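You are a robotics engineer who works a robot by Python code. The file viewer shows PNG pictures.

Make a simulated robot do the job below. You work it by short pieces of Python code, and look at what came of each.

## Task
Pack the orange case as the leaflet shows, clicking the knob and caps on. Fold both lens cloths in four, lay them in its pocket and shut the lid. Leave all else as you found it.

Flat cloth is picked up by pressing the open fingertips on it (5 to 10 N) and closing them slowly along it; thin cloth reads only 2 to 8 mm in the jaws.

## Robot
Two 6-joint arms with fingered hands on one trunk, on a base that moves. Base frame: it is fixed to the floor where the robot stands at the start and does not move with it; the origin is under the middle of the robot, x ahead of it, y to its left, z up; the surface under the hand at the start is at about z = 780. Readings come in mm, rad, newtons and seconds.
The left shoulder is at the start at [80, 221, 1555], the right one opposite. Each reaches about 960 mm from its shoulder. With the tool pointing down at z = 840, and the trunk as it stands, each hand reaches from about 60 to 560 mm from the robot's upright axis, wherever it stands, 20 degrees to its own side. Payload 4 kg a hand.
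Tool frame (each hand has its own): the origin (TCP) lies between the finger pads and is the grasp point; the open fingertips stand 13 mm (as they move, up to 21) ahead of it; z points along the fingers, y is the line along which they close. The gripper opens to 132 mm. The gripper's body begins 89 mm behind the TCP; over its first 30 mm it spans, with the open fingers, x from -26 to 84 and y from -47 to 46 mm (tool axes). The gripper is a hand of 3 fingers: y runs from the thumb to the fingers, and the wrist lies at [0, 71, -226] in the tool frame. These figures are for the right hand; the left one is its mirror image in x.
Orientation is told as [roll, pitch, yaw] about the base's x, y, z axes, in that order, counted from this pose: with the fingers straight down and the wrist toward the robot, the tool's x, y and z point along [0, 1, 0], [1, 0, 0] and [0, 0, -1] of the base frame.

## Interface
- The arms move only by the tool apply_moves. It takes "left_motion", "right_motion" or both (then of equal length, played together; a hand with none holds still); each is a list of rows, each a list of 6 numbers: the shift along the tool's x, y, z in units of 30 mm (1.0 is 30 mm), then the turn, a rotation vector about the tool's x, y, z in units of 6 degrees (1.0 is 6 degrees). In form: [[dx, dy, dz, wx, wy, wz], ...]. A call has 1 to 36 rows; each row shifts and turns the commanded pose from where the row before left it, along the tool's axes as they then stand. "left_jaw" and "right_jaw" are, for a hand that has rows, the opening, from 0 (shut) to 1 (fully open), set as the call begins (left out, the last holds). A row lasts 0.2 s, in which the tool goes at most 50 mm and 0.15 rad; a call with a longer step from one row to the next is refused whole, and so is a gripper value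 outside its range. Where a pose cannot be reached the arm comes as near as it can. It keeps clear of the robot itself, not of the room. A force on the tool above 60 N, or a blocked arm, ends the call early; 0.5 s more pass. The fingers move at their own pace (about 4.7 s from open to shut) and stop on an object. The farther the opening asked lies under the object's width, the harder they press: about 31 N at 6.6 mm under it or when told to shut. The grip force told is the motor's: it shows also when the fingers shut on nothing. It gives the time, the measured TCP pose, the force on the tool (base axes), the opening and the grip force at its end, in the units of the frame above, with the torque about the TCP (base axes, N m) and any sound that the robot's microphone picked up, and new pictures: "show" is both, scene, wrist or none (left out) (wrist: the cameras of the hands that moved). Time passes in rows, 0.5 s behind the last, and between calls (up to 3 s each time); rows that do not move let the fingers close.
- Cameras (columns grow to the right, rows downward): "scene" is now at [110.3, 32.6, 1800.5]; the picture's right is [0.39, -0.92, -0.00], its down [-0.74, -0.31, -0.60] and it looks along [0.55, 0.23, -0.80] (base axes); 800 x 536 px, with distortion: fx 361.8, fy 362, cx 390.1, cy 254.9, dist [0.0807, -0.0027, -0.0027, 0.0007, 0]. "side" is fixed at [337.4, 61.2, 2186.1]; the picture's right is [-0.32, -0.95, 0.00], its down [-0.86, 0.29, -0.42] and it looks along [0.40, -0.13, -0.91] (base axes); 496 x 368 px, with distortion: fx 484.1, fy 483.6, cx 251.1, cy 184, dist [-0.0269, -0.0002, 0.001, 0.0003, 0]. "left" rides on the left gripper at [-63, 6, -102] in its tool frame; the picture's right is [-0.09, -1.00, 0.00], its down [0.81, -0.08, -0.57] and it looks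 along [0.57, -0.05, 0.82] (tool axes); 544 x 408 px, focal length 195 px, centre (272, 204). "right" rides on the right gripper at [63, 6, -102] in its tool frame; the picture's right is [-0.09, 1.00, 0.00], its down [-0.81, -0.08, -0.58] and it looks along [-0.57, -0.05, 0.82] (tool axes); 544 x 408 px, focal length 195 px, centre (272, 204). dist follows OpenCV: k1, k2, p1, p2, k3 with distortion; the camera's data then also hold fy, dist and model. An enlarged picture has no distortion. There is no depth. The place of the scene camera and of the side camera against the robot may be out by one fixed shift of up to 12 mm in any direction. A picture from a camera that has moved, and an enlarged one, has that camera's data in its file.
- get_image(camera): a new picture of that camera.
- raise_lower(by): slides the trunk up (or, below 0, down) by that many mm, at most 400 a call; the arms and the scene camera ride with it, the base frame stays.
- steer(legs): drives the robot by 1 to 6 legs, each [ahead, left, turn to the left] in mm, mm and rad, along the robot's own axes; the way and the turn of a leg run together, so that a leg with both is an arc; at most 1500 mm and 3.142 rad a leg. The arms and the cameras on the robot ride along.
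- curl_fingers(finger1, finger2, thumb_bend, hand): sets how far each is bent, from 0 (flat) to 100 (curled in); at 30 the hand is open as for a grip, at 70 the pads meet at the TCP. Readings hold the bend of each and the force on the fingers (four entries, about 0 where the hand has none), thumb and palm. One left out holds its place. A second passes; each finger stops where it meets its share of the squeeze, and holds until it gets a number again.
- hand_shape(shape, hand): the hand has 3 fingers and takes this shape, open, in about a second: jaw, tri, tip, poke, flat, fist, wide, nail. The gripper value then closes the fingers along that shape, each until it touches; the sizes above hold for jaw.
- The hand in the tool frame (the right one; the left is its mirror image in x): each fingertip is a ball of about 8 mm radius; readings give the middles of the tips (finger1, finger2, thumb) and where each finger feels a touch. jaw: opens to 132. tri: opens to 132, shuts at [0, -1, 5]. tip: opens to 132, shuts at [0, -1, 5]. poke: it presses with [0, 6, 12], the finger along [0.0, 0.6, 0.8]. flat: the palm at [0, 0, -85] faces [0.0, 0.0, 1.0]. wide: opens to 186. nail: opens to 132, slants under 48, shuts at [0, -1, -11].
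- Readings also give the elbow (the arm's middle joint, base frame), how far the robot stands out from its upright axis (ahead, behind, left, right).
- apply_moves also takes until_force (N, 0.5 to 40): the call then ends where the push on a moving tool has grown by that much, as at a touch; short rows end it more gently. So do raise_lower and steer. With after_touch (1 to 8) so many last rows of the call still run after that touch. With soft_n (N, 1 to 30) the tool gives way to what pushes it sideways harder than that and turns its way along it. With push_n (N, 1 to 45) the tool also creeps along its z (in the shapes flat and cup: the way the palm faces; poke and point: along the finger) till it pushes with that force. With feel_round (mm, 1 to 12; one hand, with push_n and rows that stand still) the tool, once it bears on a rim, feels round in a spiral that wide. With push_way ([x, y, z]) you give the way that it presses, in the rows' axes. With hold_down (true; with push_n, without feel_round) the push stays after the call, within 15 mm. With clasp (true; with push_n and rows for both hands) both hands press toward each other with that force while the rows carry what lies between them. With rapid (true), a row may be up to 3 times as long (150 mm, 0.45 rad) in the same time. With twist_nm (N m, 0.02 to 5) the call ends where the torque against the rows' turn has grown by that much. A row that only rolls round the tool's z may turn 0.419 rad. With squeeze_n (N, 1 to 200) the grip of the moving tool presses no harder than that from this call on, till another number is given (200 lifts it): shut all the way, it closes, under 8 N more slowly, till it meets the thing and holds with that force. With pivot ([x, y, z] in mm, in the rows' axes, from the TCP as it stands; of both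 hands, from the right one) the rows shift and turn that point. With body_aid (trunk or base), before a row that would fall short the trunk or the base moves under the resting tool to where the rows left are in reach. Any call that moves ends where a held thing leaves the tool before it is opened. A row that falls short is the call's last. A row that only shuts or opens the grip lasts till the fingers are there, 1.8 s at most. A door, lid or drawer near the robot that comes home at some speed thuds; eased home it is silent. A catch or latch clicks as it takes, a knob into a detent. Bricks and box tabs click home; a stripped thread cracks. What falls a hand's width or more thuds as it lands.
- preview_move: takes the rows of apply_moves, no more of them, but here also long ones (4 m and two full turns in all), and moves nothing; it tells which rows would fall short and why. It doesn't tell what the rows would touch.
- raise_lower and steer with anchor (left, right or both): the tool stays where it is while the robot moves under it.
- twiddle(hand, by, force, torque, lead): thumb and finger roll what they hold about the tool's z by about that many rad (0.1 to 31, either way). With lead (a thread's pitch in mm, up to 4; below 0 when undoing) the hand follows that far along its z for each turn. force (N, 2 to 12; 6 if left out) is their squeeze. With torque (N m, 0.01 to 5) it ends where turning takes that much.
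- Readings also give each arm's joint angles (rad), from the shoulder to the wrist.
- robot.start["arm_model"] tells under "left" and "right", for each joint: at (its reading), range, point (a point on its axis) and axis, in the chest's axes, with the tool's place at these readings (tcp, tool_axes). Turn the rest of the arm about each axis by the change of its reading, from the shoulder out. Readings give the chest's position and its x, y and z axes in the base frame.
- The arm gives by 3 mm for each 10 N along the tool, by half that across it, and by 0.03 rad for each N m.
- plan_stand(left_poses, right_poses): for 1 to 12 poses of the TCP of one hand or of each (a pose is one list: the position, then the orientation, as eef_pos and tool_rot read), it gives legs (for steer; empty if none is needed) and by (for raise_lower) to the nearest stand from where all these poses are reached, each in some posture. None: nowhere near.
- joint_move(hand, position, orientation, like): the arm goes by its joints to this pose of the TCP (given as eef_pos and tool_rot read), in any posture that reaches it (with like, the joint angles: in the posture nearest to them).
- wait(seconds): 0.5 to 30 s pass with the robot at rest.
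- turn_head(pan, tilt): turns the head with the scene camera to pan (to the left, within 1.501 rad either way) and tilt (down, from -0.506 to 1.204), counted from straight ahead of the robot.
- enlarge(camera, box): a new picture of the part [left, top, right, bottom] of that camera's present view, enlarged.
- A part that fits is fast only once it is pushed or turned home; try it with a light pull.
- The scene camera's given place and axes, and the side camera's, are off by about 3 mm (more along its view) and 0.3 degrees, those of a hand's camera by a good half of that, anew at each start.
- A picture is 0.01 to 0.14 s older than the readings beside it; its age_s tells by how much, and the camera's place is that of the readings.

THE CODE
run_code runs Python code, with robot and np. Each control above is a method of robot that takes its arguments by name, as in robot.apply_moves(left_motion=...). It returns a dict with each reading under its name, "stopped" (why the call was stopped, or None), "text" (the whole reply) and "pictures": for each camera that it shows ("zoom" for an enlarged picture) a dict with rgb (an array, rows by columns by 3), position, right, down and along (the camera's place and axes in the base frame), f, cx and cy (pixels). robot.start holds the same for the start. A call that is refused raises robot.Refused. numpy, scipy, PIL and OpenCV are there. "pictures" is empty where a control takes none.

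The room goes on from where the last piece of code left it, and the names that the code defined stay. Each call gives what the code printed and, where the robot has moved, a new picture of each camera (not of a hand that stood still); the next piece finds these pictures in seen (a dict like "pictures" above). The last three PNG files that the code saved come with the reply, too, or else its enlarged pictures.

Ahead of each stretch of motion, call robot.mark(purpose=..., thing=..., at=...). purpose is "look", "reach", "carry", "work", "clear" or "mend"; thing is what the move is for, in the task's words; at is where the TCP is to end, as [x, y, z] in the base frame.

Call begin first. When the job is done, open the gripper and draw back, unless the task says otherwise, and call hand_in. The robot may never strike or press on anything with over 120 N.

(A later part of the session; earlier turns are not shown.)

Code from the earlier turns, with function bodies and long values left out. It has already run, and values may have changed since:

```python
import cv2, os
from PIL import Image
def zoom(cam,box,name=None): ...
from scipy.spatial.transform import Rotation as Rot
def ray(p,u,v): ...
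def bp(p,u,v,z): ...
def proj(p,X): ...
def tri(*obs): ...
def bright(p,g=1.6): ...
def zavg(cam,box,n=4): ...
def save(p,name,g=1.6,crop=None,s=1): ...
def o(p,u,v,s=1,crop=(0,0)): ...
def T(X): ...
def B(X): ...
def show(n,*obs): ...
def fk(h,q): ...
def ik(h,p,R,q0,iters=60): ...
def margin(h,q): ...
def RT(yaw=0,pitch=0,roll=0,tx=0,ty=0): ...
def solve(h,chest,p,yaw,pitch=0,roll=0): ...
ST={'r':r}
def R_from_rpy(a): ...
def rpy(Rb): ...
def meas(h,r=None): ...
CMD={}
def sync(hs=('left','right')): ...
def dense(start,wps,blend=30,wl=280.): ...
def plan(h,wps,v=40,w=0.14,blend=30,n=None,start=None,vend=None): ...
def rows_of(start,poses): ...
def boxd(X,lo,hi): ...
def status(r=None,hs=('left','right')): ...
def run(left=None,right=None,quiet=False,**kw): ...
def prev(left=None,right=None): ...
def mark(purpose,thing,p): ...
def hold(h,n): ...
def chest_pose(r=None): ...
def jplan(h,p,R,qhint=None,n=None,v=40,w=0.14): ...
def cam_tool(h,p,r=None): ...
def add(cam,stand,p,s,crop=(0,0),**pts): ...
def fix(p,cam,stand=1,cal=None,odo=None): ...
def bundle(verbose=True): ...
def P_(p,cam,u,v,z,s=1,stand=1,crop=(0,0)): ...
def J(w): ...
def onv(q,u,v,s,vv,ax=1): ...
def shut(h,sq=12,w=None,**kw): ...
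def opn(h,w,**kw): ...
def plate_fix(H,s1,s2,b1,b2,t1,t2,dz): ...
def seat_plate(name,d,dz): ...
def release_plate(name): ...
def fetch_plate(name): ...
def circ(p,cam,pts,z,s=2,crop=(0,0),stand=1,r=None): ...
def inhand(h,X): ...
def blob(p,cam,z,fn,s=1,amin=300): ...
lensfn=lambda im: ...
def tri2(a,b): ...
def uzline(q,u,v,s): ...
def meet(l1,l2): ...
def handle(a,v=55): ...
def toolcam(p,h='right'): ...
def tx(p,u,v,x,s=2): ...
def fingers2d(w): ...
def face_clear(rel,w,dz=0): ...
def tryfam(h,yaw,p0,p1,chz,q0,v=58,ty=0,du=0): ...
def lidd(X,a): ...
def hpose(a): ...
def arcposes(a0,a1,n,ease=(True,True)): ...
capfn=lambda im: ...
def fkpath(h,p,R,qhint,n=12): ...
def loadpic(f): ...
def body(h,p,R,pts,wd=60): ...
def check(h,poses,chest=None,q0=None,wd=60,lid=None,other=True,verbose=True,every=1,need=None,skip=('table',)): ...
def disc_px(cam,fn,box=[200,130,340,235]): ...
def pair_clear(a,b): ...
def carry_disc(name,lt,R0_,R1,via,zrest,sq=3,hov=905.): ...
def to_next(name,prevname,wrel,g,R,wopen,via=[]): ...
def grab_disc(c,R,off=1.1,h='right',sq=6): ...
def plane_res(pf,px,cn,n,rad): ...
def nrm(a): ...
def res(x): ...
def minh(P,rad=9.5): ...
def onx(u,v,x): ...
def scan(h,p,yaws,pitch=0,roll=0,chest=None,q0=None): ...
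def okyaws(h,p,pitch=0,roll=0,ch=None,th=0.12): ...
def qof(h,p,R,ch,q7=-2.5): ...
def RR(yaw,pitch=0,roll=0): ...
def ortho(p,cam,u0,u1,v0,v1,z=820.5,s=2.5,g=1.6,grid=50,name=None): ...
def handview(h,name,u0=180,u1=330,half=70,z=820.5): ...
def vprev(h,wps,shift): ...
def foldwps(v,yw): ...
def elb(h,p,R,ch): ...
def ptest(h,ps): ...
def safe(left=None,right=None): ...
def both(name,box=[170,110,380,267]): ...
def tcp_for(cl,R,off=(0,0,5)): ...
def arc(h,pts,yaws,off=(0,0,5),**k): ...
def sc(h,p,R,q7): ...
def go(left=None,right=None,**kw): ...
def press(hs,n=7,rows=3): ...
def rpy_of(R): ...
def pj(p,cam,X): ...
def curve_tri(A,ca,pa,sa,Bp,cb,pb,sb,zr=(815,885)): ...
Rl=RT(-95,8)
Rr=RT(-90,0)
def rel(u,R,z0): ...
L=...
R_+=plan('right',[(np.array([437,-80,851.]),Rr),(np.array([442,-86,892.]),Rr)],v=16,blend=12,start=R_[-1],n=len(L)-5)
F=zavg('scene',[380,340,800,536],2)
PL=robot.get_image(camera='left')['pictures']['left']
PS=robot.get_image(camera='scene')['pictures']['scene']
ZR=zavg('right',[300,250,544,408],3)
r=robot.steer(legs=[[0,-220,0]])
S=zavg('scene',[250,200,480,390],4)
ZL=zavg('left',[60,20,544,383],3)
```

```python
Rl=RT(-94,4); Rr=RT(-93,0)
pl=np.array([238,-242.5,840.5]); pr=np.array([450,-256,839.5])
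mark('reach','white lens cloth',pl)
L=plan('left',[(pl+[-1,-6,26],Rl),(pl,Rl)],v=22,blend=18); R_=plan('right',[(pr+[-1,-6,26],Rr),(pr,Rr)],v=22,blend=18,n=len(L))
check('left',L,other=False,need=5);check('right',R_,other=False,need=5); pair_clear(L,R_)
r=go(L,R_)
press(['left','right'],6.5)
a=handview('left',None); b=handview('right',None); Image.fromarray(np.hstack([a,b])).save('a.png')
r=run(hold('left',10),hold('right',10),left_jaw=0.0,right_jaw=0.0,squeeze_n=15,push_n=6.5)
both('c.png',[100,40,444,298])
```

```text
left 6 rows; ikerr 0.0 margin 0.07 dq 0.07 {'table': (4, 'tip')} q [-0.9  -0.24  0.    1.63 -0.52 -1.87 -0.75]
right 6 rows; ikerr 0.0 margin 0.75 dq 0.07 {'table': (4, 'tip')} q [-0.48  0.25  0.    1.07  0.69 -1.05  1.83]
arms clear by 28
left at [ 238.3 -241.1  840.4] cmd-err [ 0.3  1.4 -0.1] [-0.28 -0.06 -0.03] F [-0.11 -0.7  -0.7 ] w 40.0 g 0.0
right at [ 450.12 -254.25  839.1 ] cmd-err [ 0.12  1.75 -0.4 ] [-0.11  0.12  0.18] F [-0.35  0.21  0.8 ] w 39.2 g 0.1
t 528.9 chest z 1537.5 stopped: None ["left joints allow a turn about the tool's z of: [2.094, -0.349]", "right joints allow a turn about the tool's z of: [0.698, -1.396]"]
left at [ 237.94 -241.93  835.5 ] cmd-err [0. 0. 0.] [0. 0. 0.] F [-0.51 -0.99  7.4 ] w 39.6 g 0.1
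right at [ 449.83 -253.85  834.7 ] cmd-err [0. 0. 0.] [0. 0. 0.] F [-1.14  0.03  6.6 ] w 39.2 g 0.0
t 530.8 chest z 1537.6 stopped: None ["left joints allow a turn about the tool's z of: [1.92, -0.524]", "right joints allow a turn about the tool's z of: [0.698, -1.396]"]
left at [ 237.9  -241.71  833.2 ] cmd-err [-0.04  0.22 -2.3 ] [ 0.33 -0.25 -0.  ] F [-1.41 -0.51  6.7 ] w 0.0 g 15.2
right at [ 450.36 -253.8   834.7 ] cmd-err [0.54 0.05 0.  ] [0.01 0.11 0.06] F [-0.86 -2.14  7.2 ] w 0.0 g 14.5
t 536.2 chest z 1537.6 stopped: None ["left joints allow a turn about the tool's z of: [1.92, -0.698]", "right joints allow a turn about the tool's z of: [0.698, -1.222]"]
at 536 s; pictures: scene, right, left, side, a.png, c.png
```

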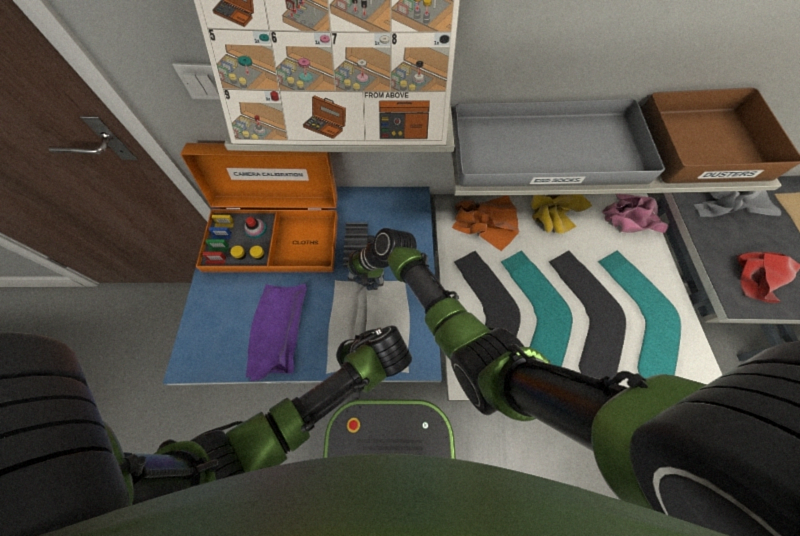

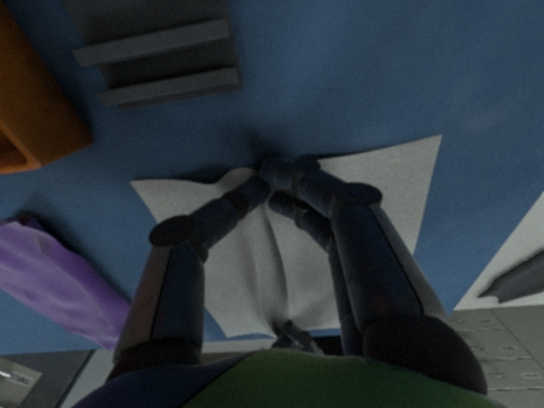

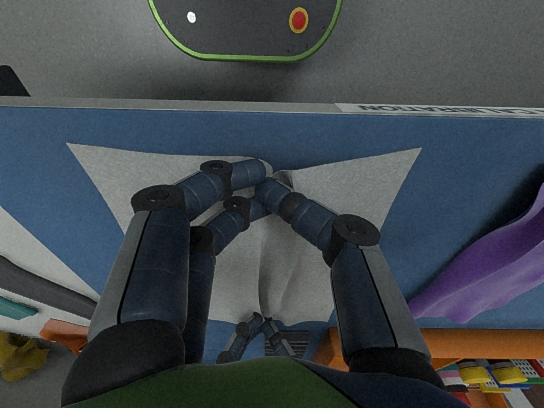

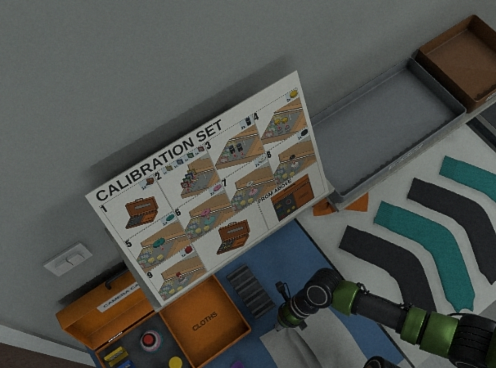

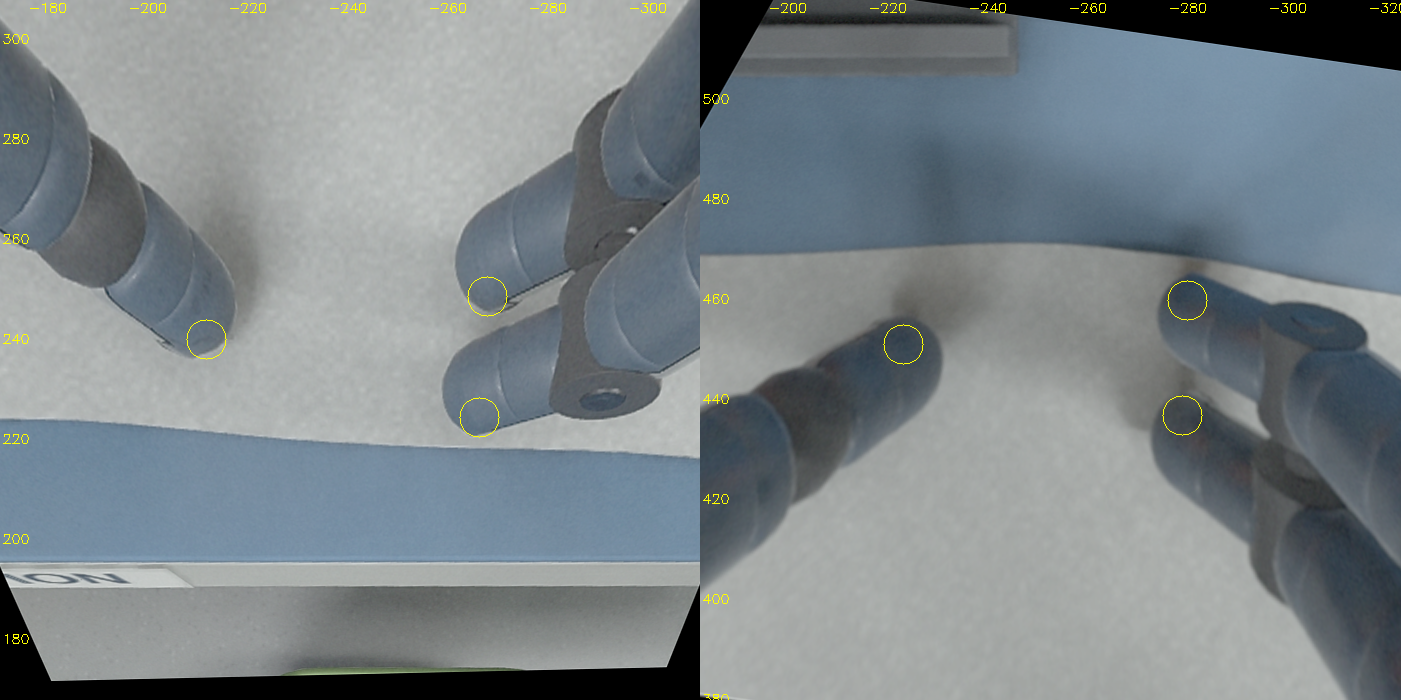

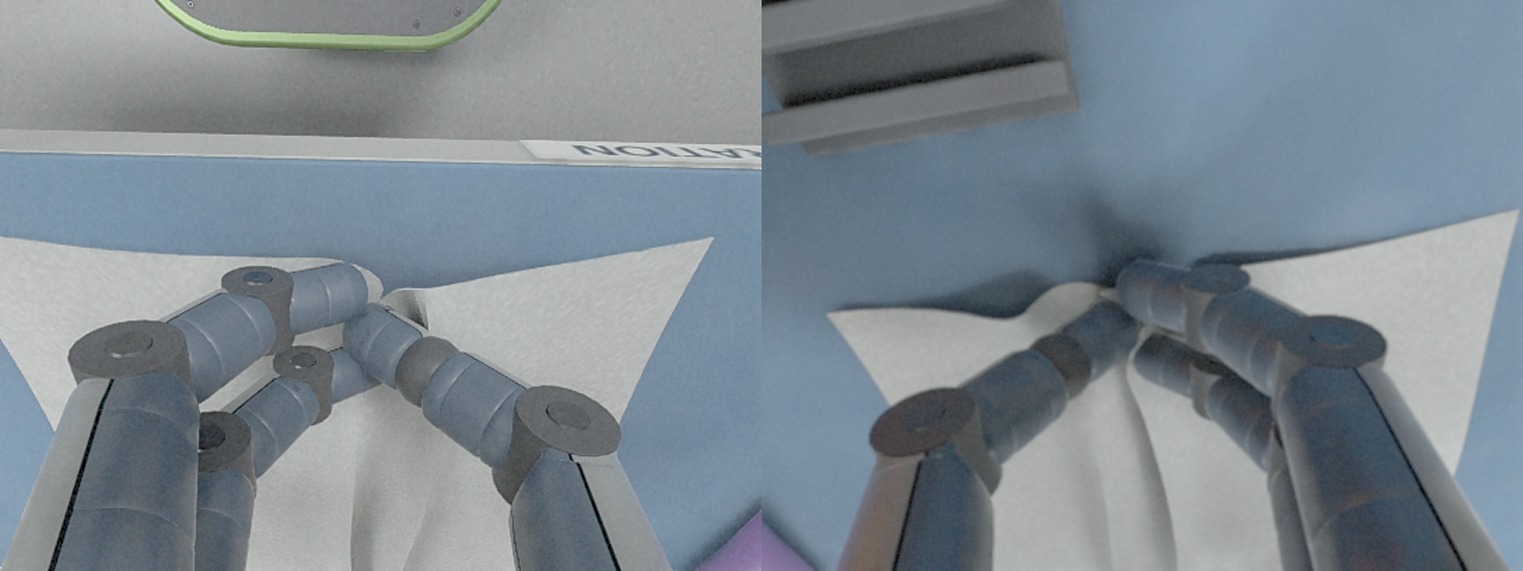

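```python
mark('work','white lens cloth',(238,-168,958))
Rl=RT(-91,8); Rr=RT(-90,0)
R_=plan('right',[(np.array([450,-252,885.]),RT(-92,0)),(np.array([450,-170,958.]),Rr)],v=24)
L=plan('left',[(np.array([238,-242,885.]),RT(-93,6)),(np.array([238,-168,959.]),Rl)],v=24,n=len(R_))
check('left',L,other=False,need=5);check('right',R_,other=False,need=5); pair_clear(L,R_)
r=go(L,R_)
S=zavg('scene',[260,240,440,375],3); save(S,'a.png',1.3)
both('c.png',[140,60,404,258])
```

```text
left 9 rows; ikerr 0.0 margin -0.0 dq 0.07 {'table': (7, 'tip')} q [-0.73 -0.44  0.    2.12 -0.66 -2.01 -0.99]
Traceback (most recent call last):
  File "code218", line 5, in <module>
    check('left',L,other=False,need=5);check('right',R_,other=False,need=5); pair_clear(L,R_)
    ~~~~~^^^^^^^^^^^^^^^^^^^^^^^^^^^^^
  File "code71", line 18, in check
    if need is not None: assert ee<0.01 and mm>0.02 and all(v[0]>=need for k,v in best.items() if k not in skip),'clearance'
                                ^^^^^^^^^^^^^^^^^^^^^^^^^^^^^^^^^^^^^^^^^^^^^^^^^^^^^^^^^^^^^^^^^^^^^^^^^^^^^^^^
AssertionError: clearance
at 536 s; pictures: none, as the robot has not moved
```

```python
Rl=RT(-95,12,-3)
L=plan('left',[(np.array([238,-242,885.]),RT(-95,9,-2)),(np.array([237,-168,959.]),Rl)],v=24,n=len(R_))
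check('left',L,other=False,need=5);check('right',R_,other=False,need=5); pair_clear(L,R_)
r=go(L,R_)
S=zavg('scene',[260,240,440,375],3); save(S,'a.png',1.3)
both('c.png',[140,60,404,258])
```

```text
left 9 rows; ikerr 0.0 margin 0.08 dq 0.09 {'table': (7, 'tip')} q [-0.76 -0.51  0.    2.16 -0.66 -1.89 -0.96]
right 9 rows; ikerr 0.0 margin 0.76 dq 0.09 {'table': (10, 'tip')} q [-0.63  0.33  0.    1.31  0.58 -1.25  2.12]
arms clear by 37
left at [ 239.39 -239.23  877.  ] cmd-err [  2.39 -71.23 -82.  ] [1.04 3.83 0.42] F [ 0.79  0.18 -1.6 ] w 0.0 g 2.8
right at [ 450.27 -249.28  879.  ] cmd-err [  0.27 -79.28 -79.  ] [-0.01 -0.29 -2.3 ] F [-0.22 -0.04  0.  ] w 0.0 g 14.9
t 537.4 chest z 1537.5 stopped: stopped in row 3 (left hand): the held thing left the tool; the commanded pose is now the measured one ["left joints allow a turn about the tool's z of: [1.92, -0.349]", "right joints allow a turn about the tool's z of: [0.698, -3.491]", 'stopped in row 3 (left hand): the held thing left the tool; the commanded pose is now the measured one']
Traceback (most recent call last):
  File "code219", line 4, in <module>
    r=go(L,R_)
  File "code177", line 2, in go
    safe(left,right); r=run(left,right,**kw); assert r['stopped'] is None,r['stopped']; assert 'out of reach' not in r['text']; return r
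                                                     ^^^^^^^^^^^^^^^^^^^^
AssertionError: stopped in row 3 (left hand): the held thing left the tool; the commanded pose is now the measured one
at 537 s; pictures: scene, right, left, side
```

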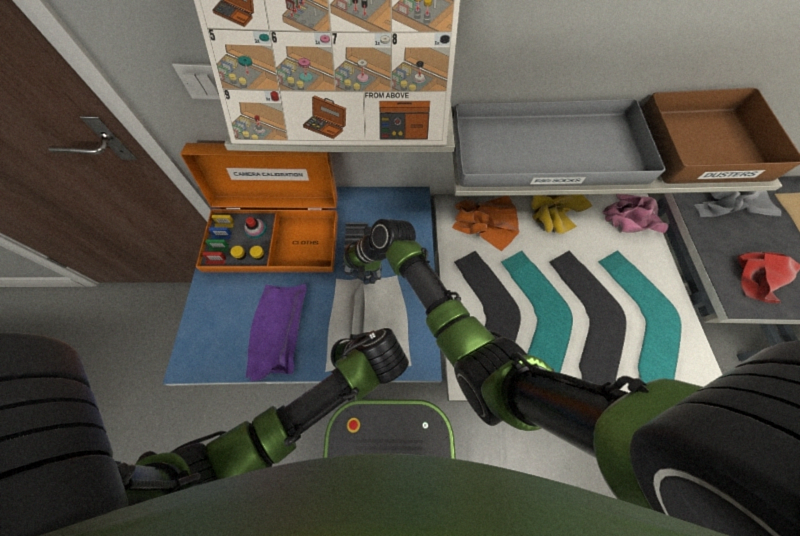

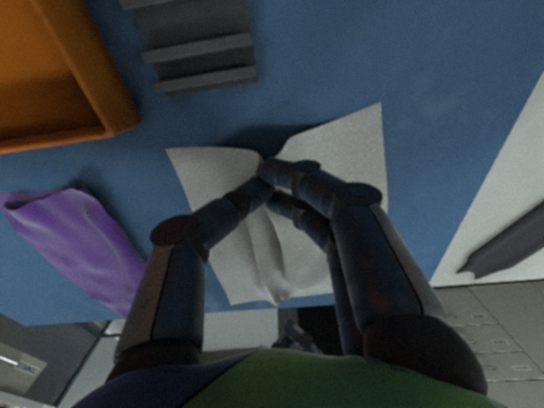

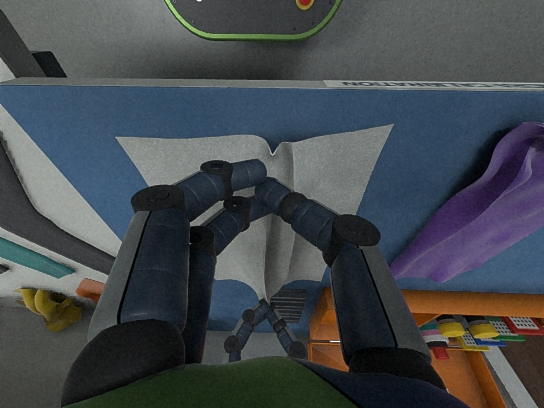

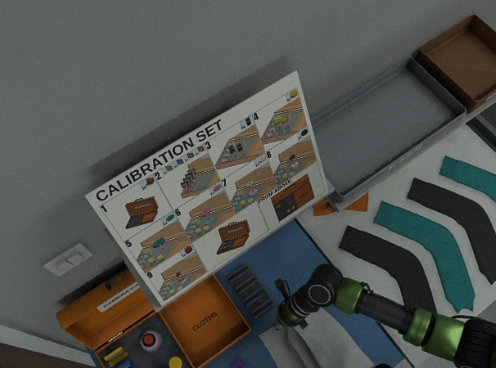

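```python
ZL=zavg('left',[100,90,420,330],3); ortho(ZL,'left',190,330,-370,-120,z=820,s=3.6,g=1.3,grid=20,name='a.png')
a=bright(zavg('left',[220,120,340,210],3),1.5); b=bright(zavg('right',[215,125,335,215],3),1.5); Image.fromarray(np.hstack([a,b])).save('b.png')
S=zavg('scene',[310,245,430,385],3); save(S,'c.png',1.3,s=1.3)
print(ST['r']['right_fingertips'],ST['r']['right_finger forces'],ST['r']['left_fingertips'])
```

```text
[[11.8, 1.5, 3.8], [-11.4, 2.4, 5.1], [0.0, -8.9, 3.2]] [0.0, 0.0, 0.0, 0.1, 0.1, 0.0] [[-12.2, 12.6, 1.6], [11.7, 3.5, 5.2], [0.0, 3.4, 0.4]]
at 538 s; pictures: a.png, b.png, c.png
```

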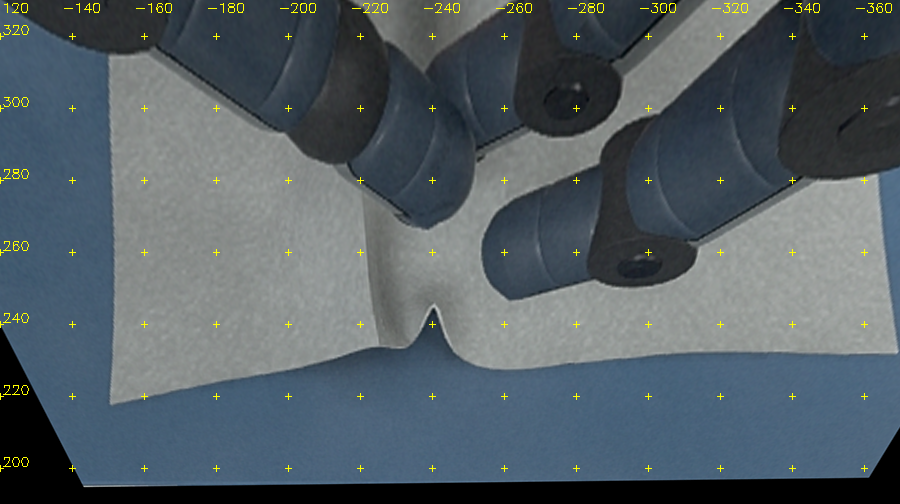

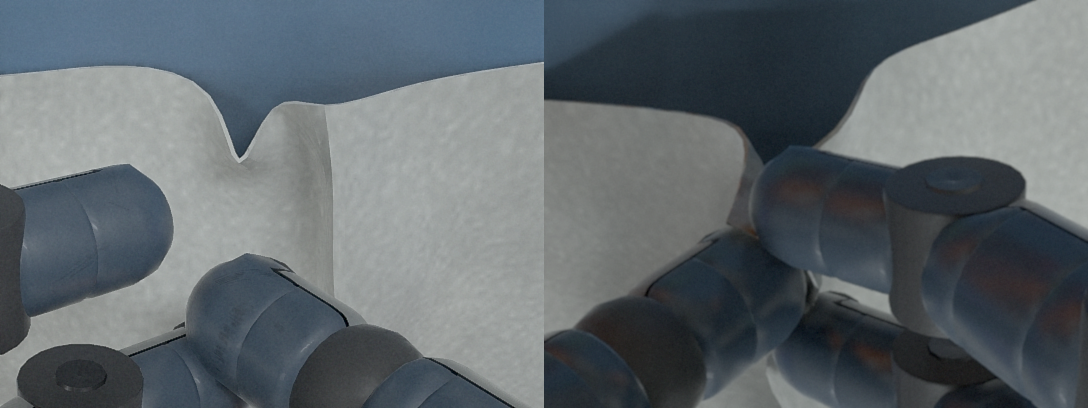

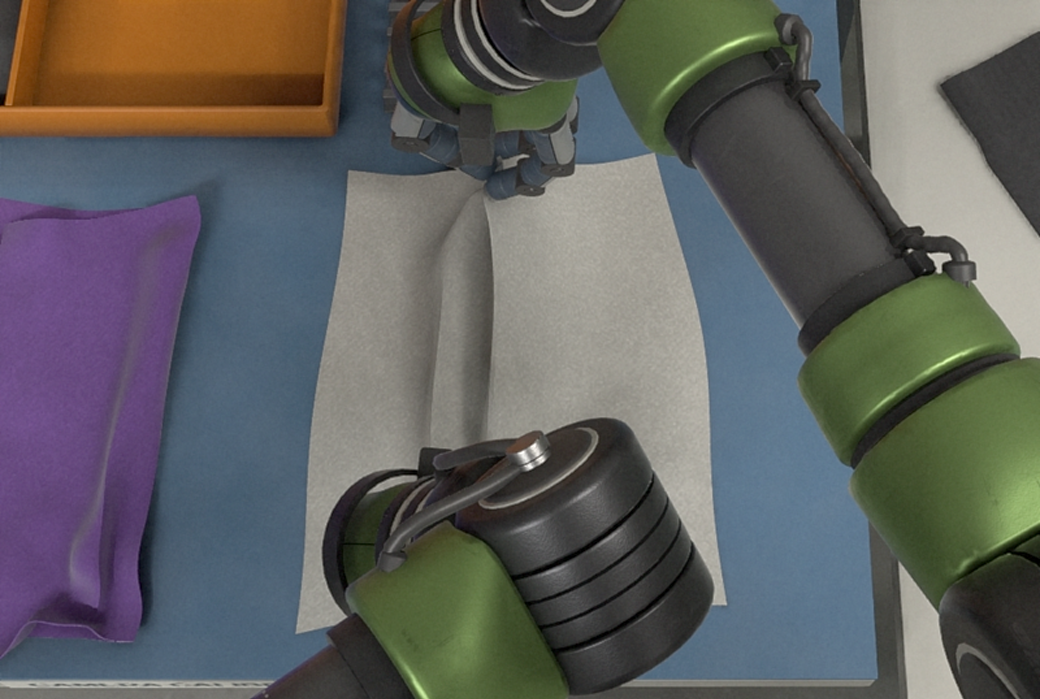

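```python
sync()
Rl=RT(-91,4); pl=np.array([248,-255.5,841.])
mark('mend','white lens cloth',pl)
L=[(CMD['left'][0]+[2,-4,0],CMD['left'][1])]*1+plan('left',[(pl+[0,0,32],Rl),(pl+[0,0,28],Rl),(pl,Rl)],v=10,blend=10,start=(CMD['left'][0]+[2,-4,0],CMD['left'][1]))
check('left',L,need=5,wd=42)
r=go(L,None,left_jaw=J(41))
assert r['left_gripper_width']>36
press(['left'],6.5)
handview('left','a.png')
r=run(hold('left',10),None,left_jaw=0.0,squeeze_n=16,push_n=6.5)
print(r['left_fingertips'],r['right_grasp_force'])
both('c.png',[100,40,444,298])
```

```text
left 8 rows; ikerr 0.0 margin 0.04 dq 0.05 {'table': (5, 'tip'), 'other': (9, 'wrist')} q [-0.9  -0.19  0.    1.58 -0.5  -1.9  -0.71]
left at [ 247.21 -255.09  841.  ] cmd-err [-0.79  0.41  0.  ] [ 0.04 -0.13  0.01] F [ 0.21 -0.69  0.1 ] w 42.8 g 0.0
t 540.4 chest z 1537.5 stopped: None ["left joints allow a turn about the tool's z of: [2.094, -0.349]"]
left at [ 248.09 -254.94  835.3 ] cmd-err [0. 0. 0.] [0. 0. 0.] F [0.34 0.42 7.2 ] w 42.8 g 0.0
t 542.0 chest z 1537.6 stopped: None ["left joints allow a turn about the tool's z of: [2.094, -0.524]"]
left at [ 248.27 -255.73  835.2 ] cmd-err [ 0.18 -0.79 -0.1 ] [ 0.11 -0.06  0.  ] F [-1.26 -0.03  8.4 ] w 0.0 g 16.2
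t 546.5 chest z 1537.6 stopped: None ["left joints allow a turn about the tool's z of: [2.094, -0.524]"]
[[-11.2, 14.3, 3.3], [11.7, 7.5, 5.7], [0.2, 0.2, 2.6]] 15.2
at 547 s; pictures: scene, left, side, a.png, c.png
```

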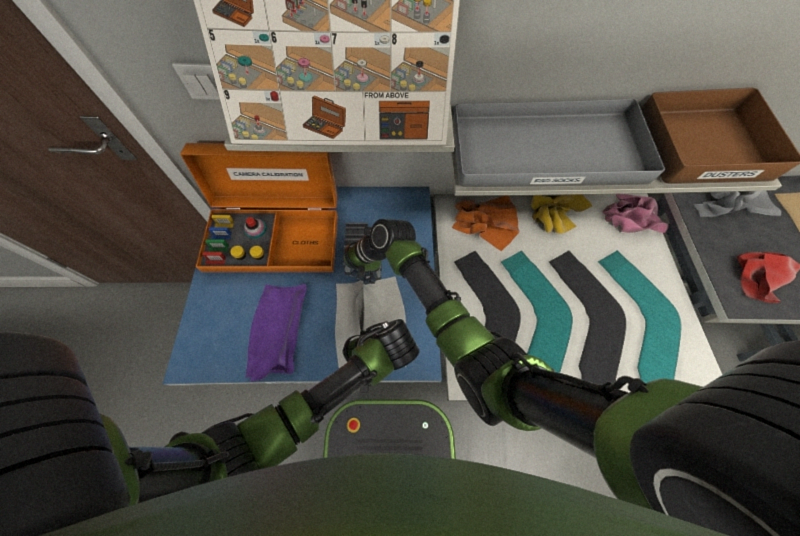

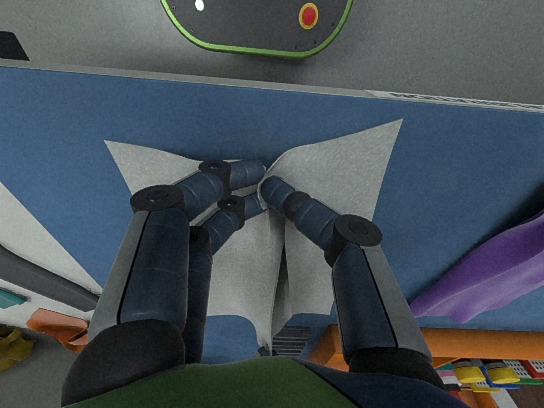

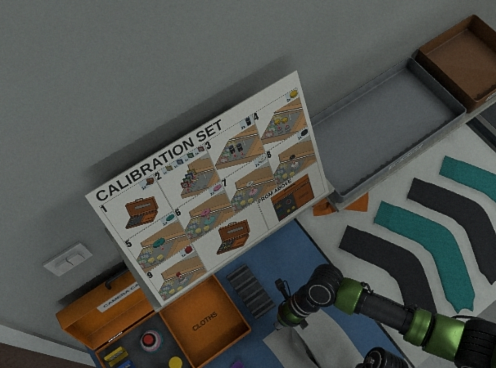

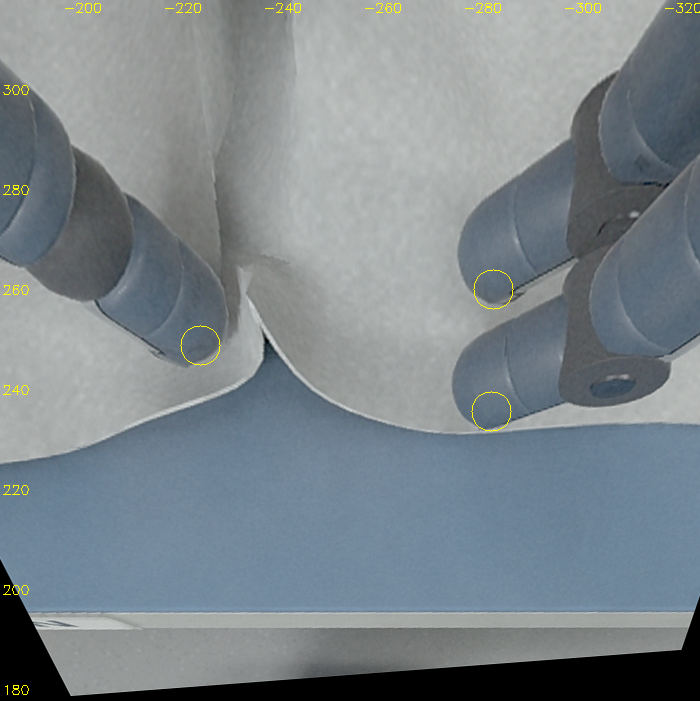

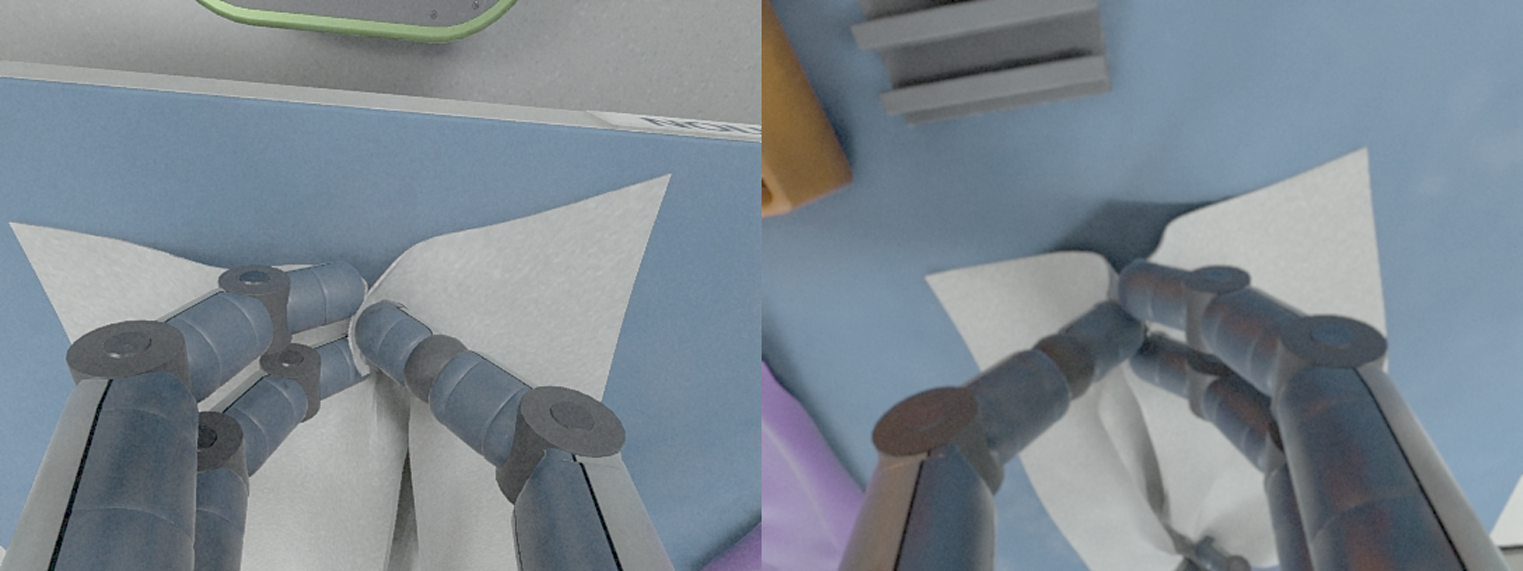

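```python
mark('work','white lens cloth',(241,-168,956))
Rl=RT(-95,12,-3); Rr=RT(-90,0)
L=plan('left',[(np.array([243,-250,885.]),RT(-94,9,-2)),(np.array([240,-168,957.]),Rl)],v=22)
R_=plan('right',[(np.array([450,-246,893.]),RT(-92,0)),(np.array([448,-170,958.]),Rr)],v=22,n=len(L))
# same timing for both hands
R_=[(np.array([450-2*s,p[1]-2*s+6*(1-s)**3,max(p[2]+1,879+(p[2]-835)*0.3)]),Rot.from_matrix([CMD['right'][1],Rr]).mean(weights=[1-s+1e-9,s]).as_matrix()) for s,(p,_) in zip(np.linspace(0,1,len(L)+1)[1:],L)]
print([round(float(np.linalg.norm(a[0]-b[0]))) for a,b in zip(L,R_)])
check('left',L,other=False,need=5);check('right',R_,other=False,need=5); pair_clear(L,R_)
r=go(L,R_)
S=zavg('scene',[260,240,440,375],3); save(S,'a.png',1.3)
both('c.png',[140,60,404,258])
```

```text
[206, 206, 206, 207, 207, 207, 208, 208, 208]
left 9 rows; ikerr 0.0 margin 0.07 dq 0.1 {'table': (9, 'tip')} q [-0.75 -0.51  0.    2.15 -0.66 -1.88 -0.97]
right 9 rows; ikerr 0.0 margin 0.76 dq 0.04 {} q [-0.63  0.32  0.    1.32  0.58 -1.25  2.13]
arms clear by 26
left at [ 240.27 -166.86  954.2 ] cmd-err [ 0.27  1.14 -2.8 ] [0.32 0.39 0.22] F [ 0.75 -0.96 -1.1 ] w 0.0 g 16.5
right at [ 447.69 -170.42  958.2 ] cmd-err [-0.31 -0.42  0.2 ] [ 0.23 -0.23  0.1 ] F [ 0.08 -0.44  0.  ] w 0.0 g 15.0
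t 549.6 chest z 1537.5 stopped: None ["left joints allow a turn about the tool's z of: [1.571, -0.175]", "right joints allow a turn about the tool's z of: [0.698, -1.571]"]
at 550 s; pictures: scene, right, left, side, a.png, c.png
```

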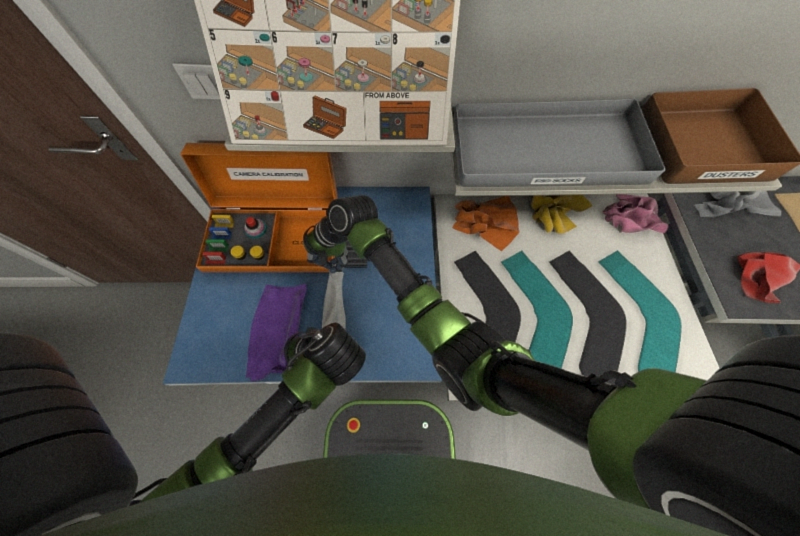

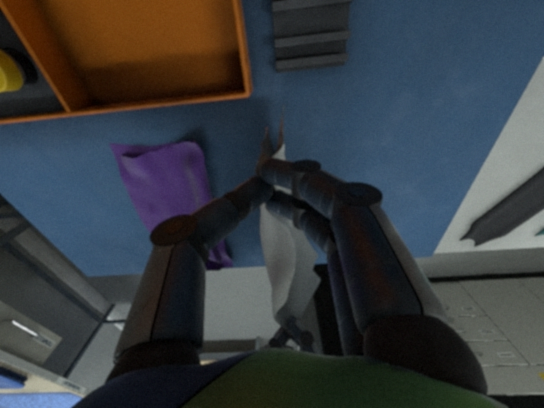

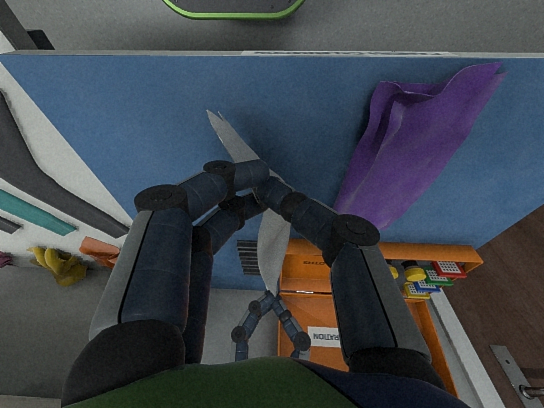

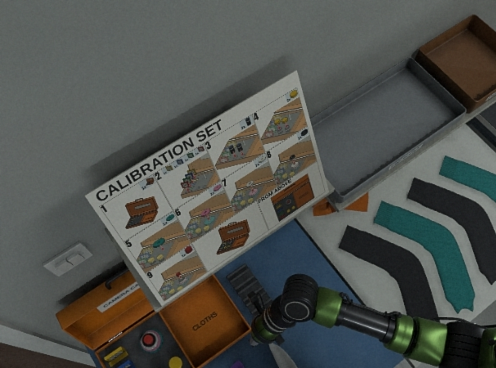

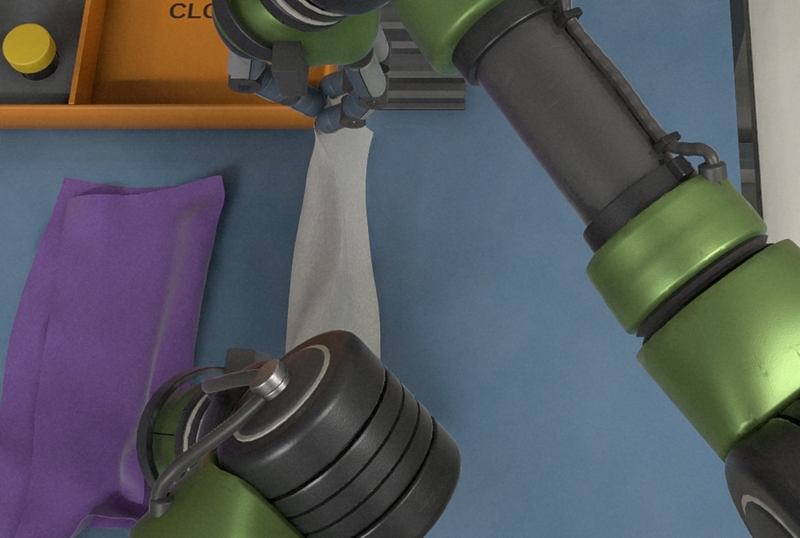

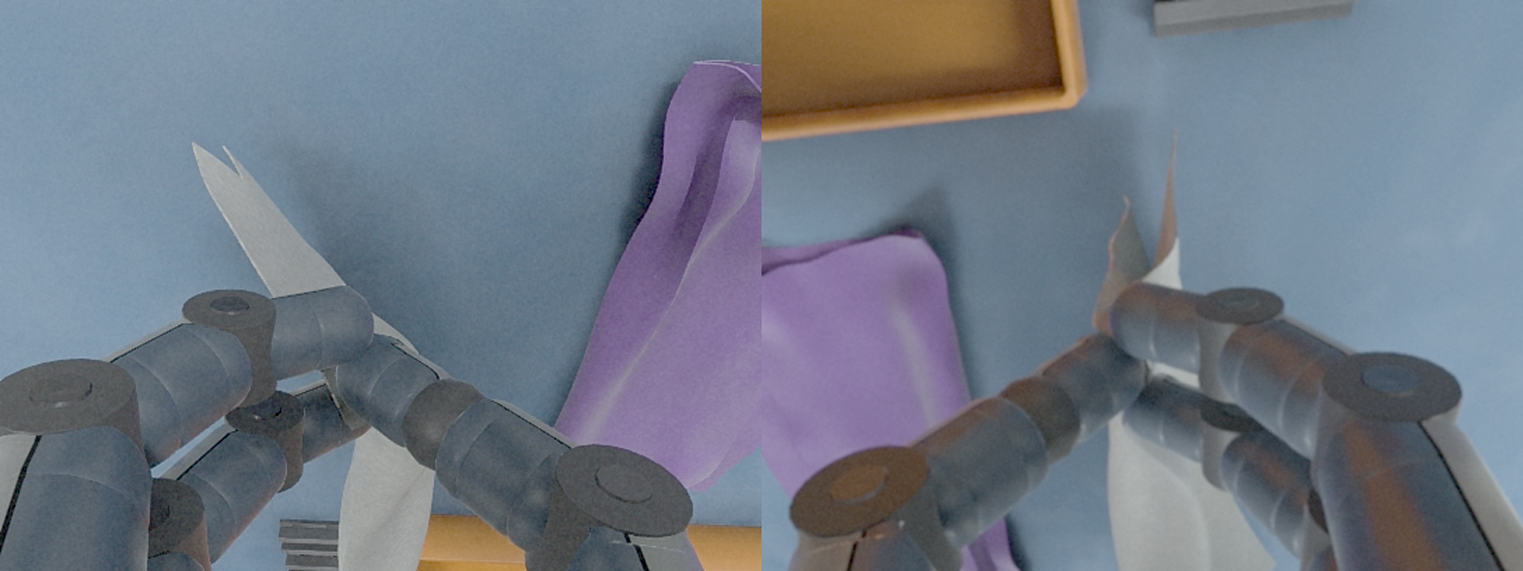

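```python
mark('carry','white lens cloth',(238,-296,843))
path=[(-176,938),(-216,914),(-276,858),(-296,843)]
yl=[RT(-116,12,-3),RT(-116,11,-3),RT(-102,9,-3),RT(-98,8,-3)]
L=plan('left',[(np.array([238,v,z+1.]),R) for (v,z),R in zip(path,yl)],v=17,w=0.14,blend=25)
R_=[(p+[209,-2,-2],Rr) for p,_ in L]
check('left',L,other=False,need=5);check('right',R_,other=False,need=5); pair_clear(L,R_)
r=go(L,R_)
S=zavg('scene',[280,265,460,399],3)
ortho(S,'scene',180,490,-400,-80,z=823,s=2.5,g=1.2,name='b.png')
both('c.png',[100,40,544,373])
```

```text
left 14 rows; ikerr 0.0 margin 0.15 dq 0.07 {'table': (8, 'tip')} q [-1.05 -0.18  0.    1.59 -0.51 -1.86 -0.65]
right 14 rows; ikerr 0.0 margin 0.77 dq 0.04 {'table': (7, 'tip')} q [-0.39  0.19  0.    1.16  0.71 -1.16  1.73]
arms clear by 29
left at [ 237.54 -295.53  841.9 ] cmd-err [-0.46  0.47 -2.1 ] [ 0.08  0.14 -0.1 ] F [1.1  0.19 1.  ] w 0.0 g 16.0
right at [ 446.67 -298.98  842.  ] cmd-err [-0.33 -0.98 -0.  ] [-0.17 -0.    0.1 ] F [0.34 0.42 0.3 ] w 0.0 g 15.0
t 553.4 chest z 1537.5 stopped: None ["left joints allow a turn about the tool's z of: [2.094, -3.665]", "right joints allow a turn about the tool's z of: [0.873, -3.316]"]
at 553 s; pictures: scene, right, left, side, b.png, c.png
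```

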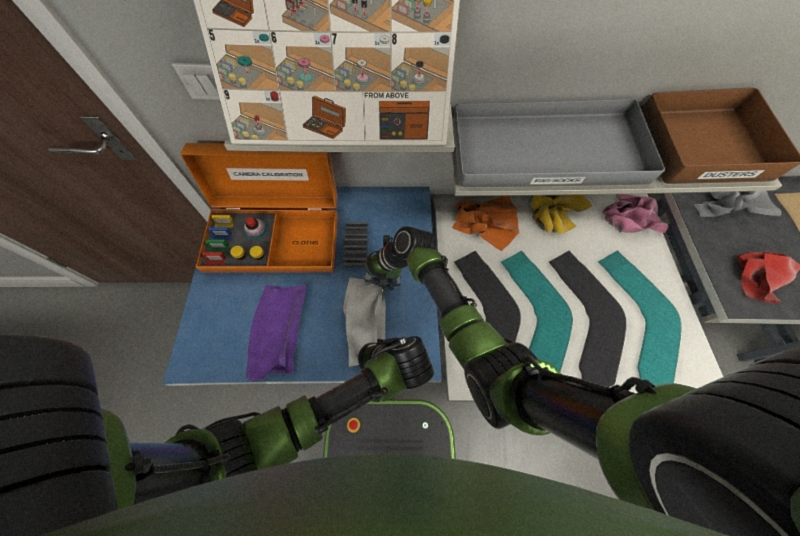

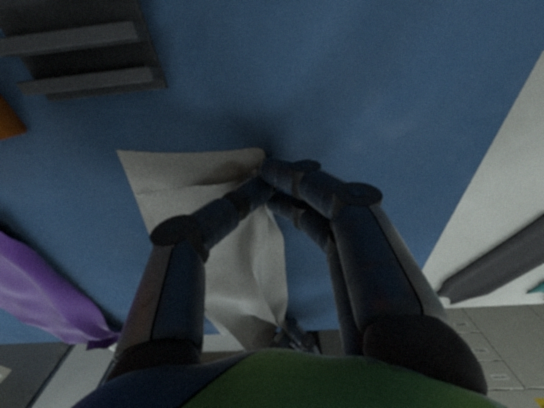

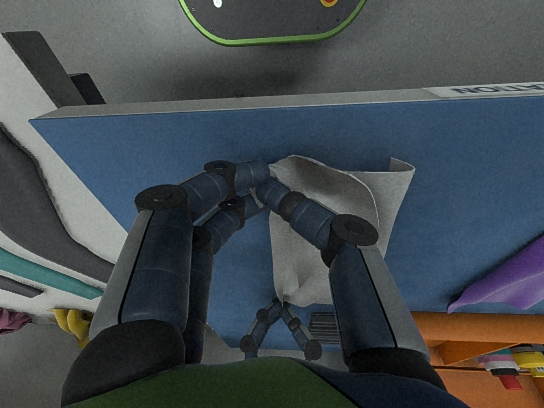

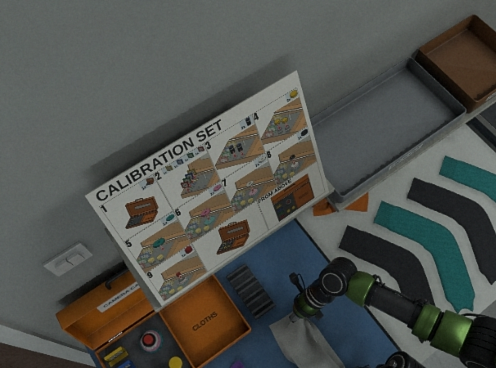

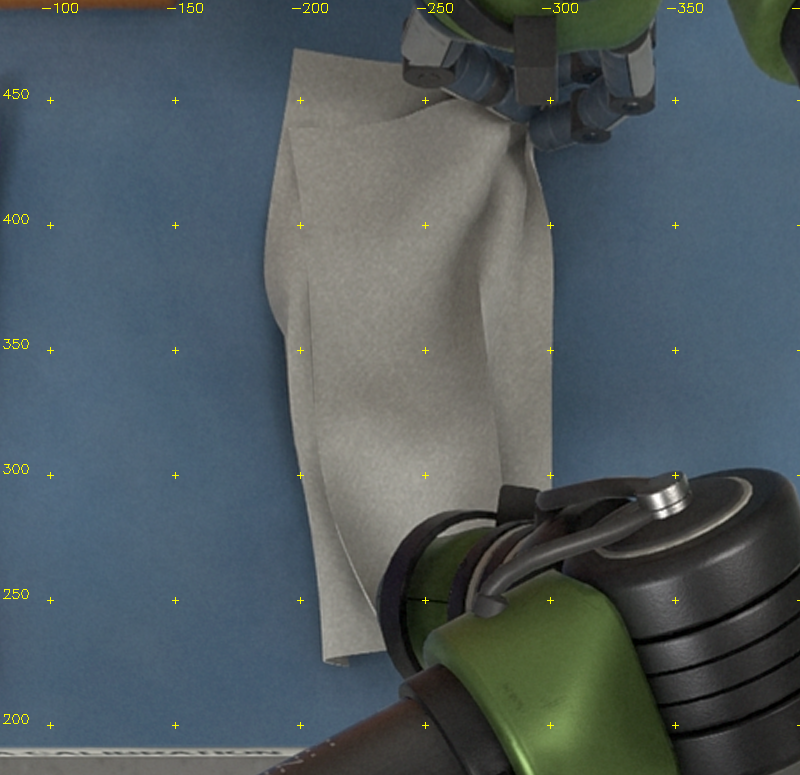

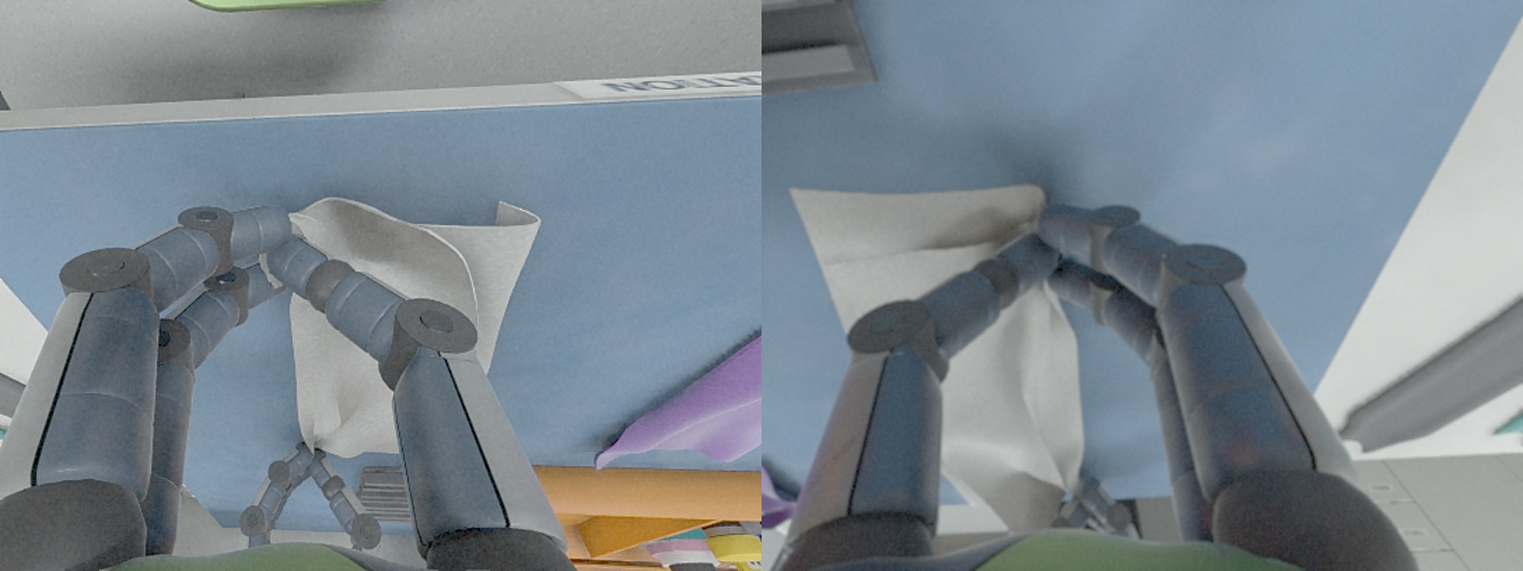

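```python
mark('mend','white lens cloth',(235,-160,960))
L=plan('left',[(np.array([237,-262,885.]),RT(-106,10,-3)),(np.array([235,-160,961.]),RT(-120,12,-3))],v=24,blend=30)
R_=[(p+[209+5*s,-2,-2],Rr) for s,(p,_) in zip(np.linspace(0,1,len(L)+1)[1:],L)]
check('left',L,other=False,need=5);check('right',R_,other=False,need=5); pair_clear(L,R_)
r=go(L,R_)
S=zavg('scene',[260,240,440,375],3); save(S,'a.png',1.3)
a=[bright(zavg(h,[130,70,450,360],2),1.5) for h in ('left','right')]; Image.fromarray(cv2.resize(np.hstack(a),None,fx=1.6,fy=1.6,interpolation=cv2.INTER_CUBIC)).save('c.png')
```

```text
left 10 rows; ikerr 0.0 margin 0.14 dq 0.09 {'table': (16, 'tip')} q [-0.82 -0.61  0.    2.2  -0.78 -1.63 -1.24]
right 10 rows; ikerr 0.0 margin 0.77 dq 0.06 {'table': (15, 'tip')} q [-0.64  0.34  0.    1.3   0.58 -1.24  2.13]
arms clear by 32
left at [ 234.78 -159.13  958.7 ] cmd-err [-0.22  0.87 -2.3 ] [0.   0.43 0.06] F [ 0.91 -0.8  -1.8 ] w 0.0 g 15.7
right at [ 449.03 -162.57  959.1 ] cmd-err [ 0.03 -0.57  0.1 ] [ 0.11 -0.11  0.1 ] F [-0.21 -0.35 -0.1 ] w 0.0 g 14.4
t 556.8 chest z 1537.5 stopped: None ["left joints allow a turn about the tool's z of: [1.222, -0.698]", "right joints allow a turn about the tool's z of: [0.698, -1.745]"]
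at 557 s; pictures: scene, right, left, side, a.png, c.png
```

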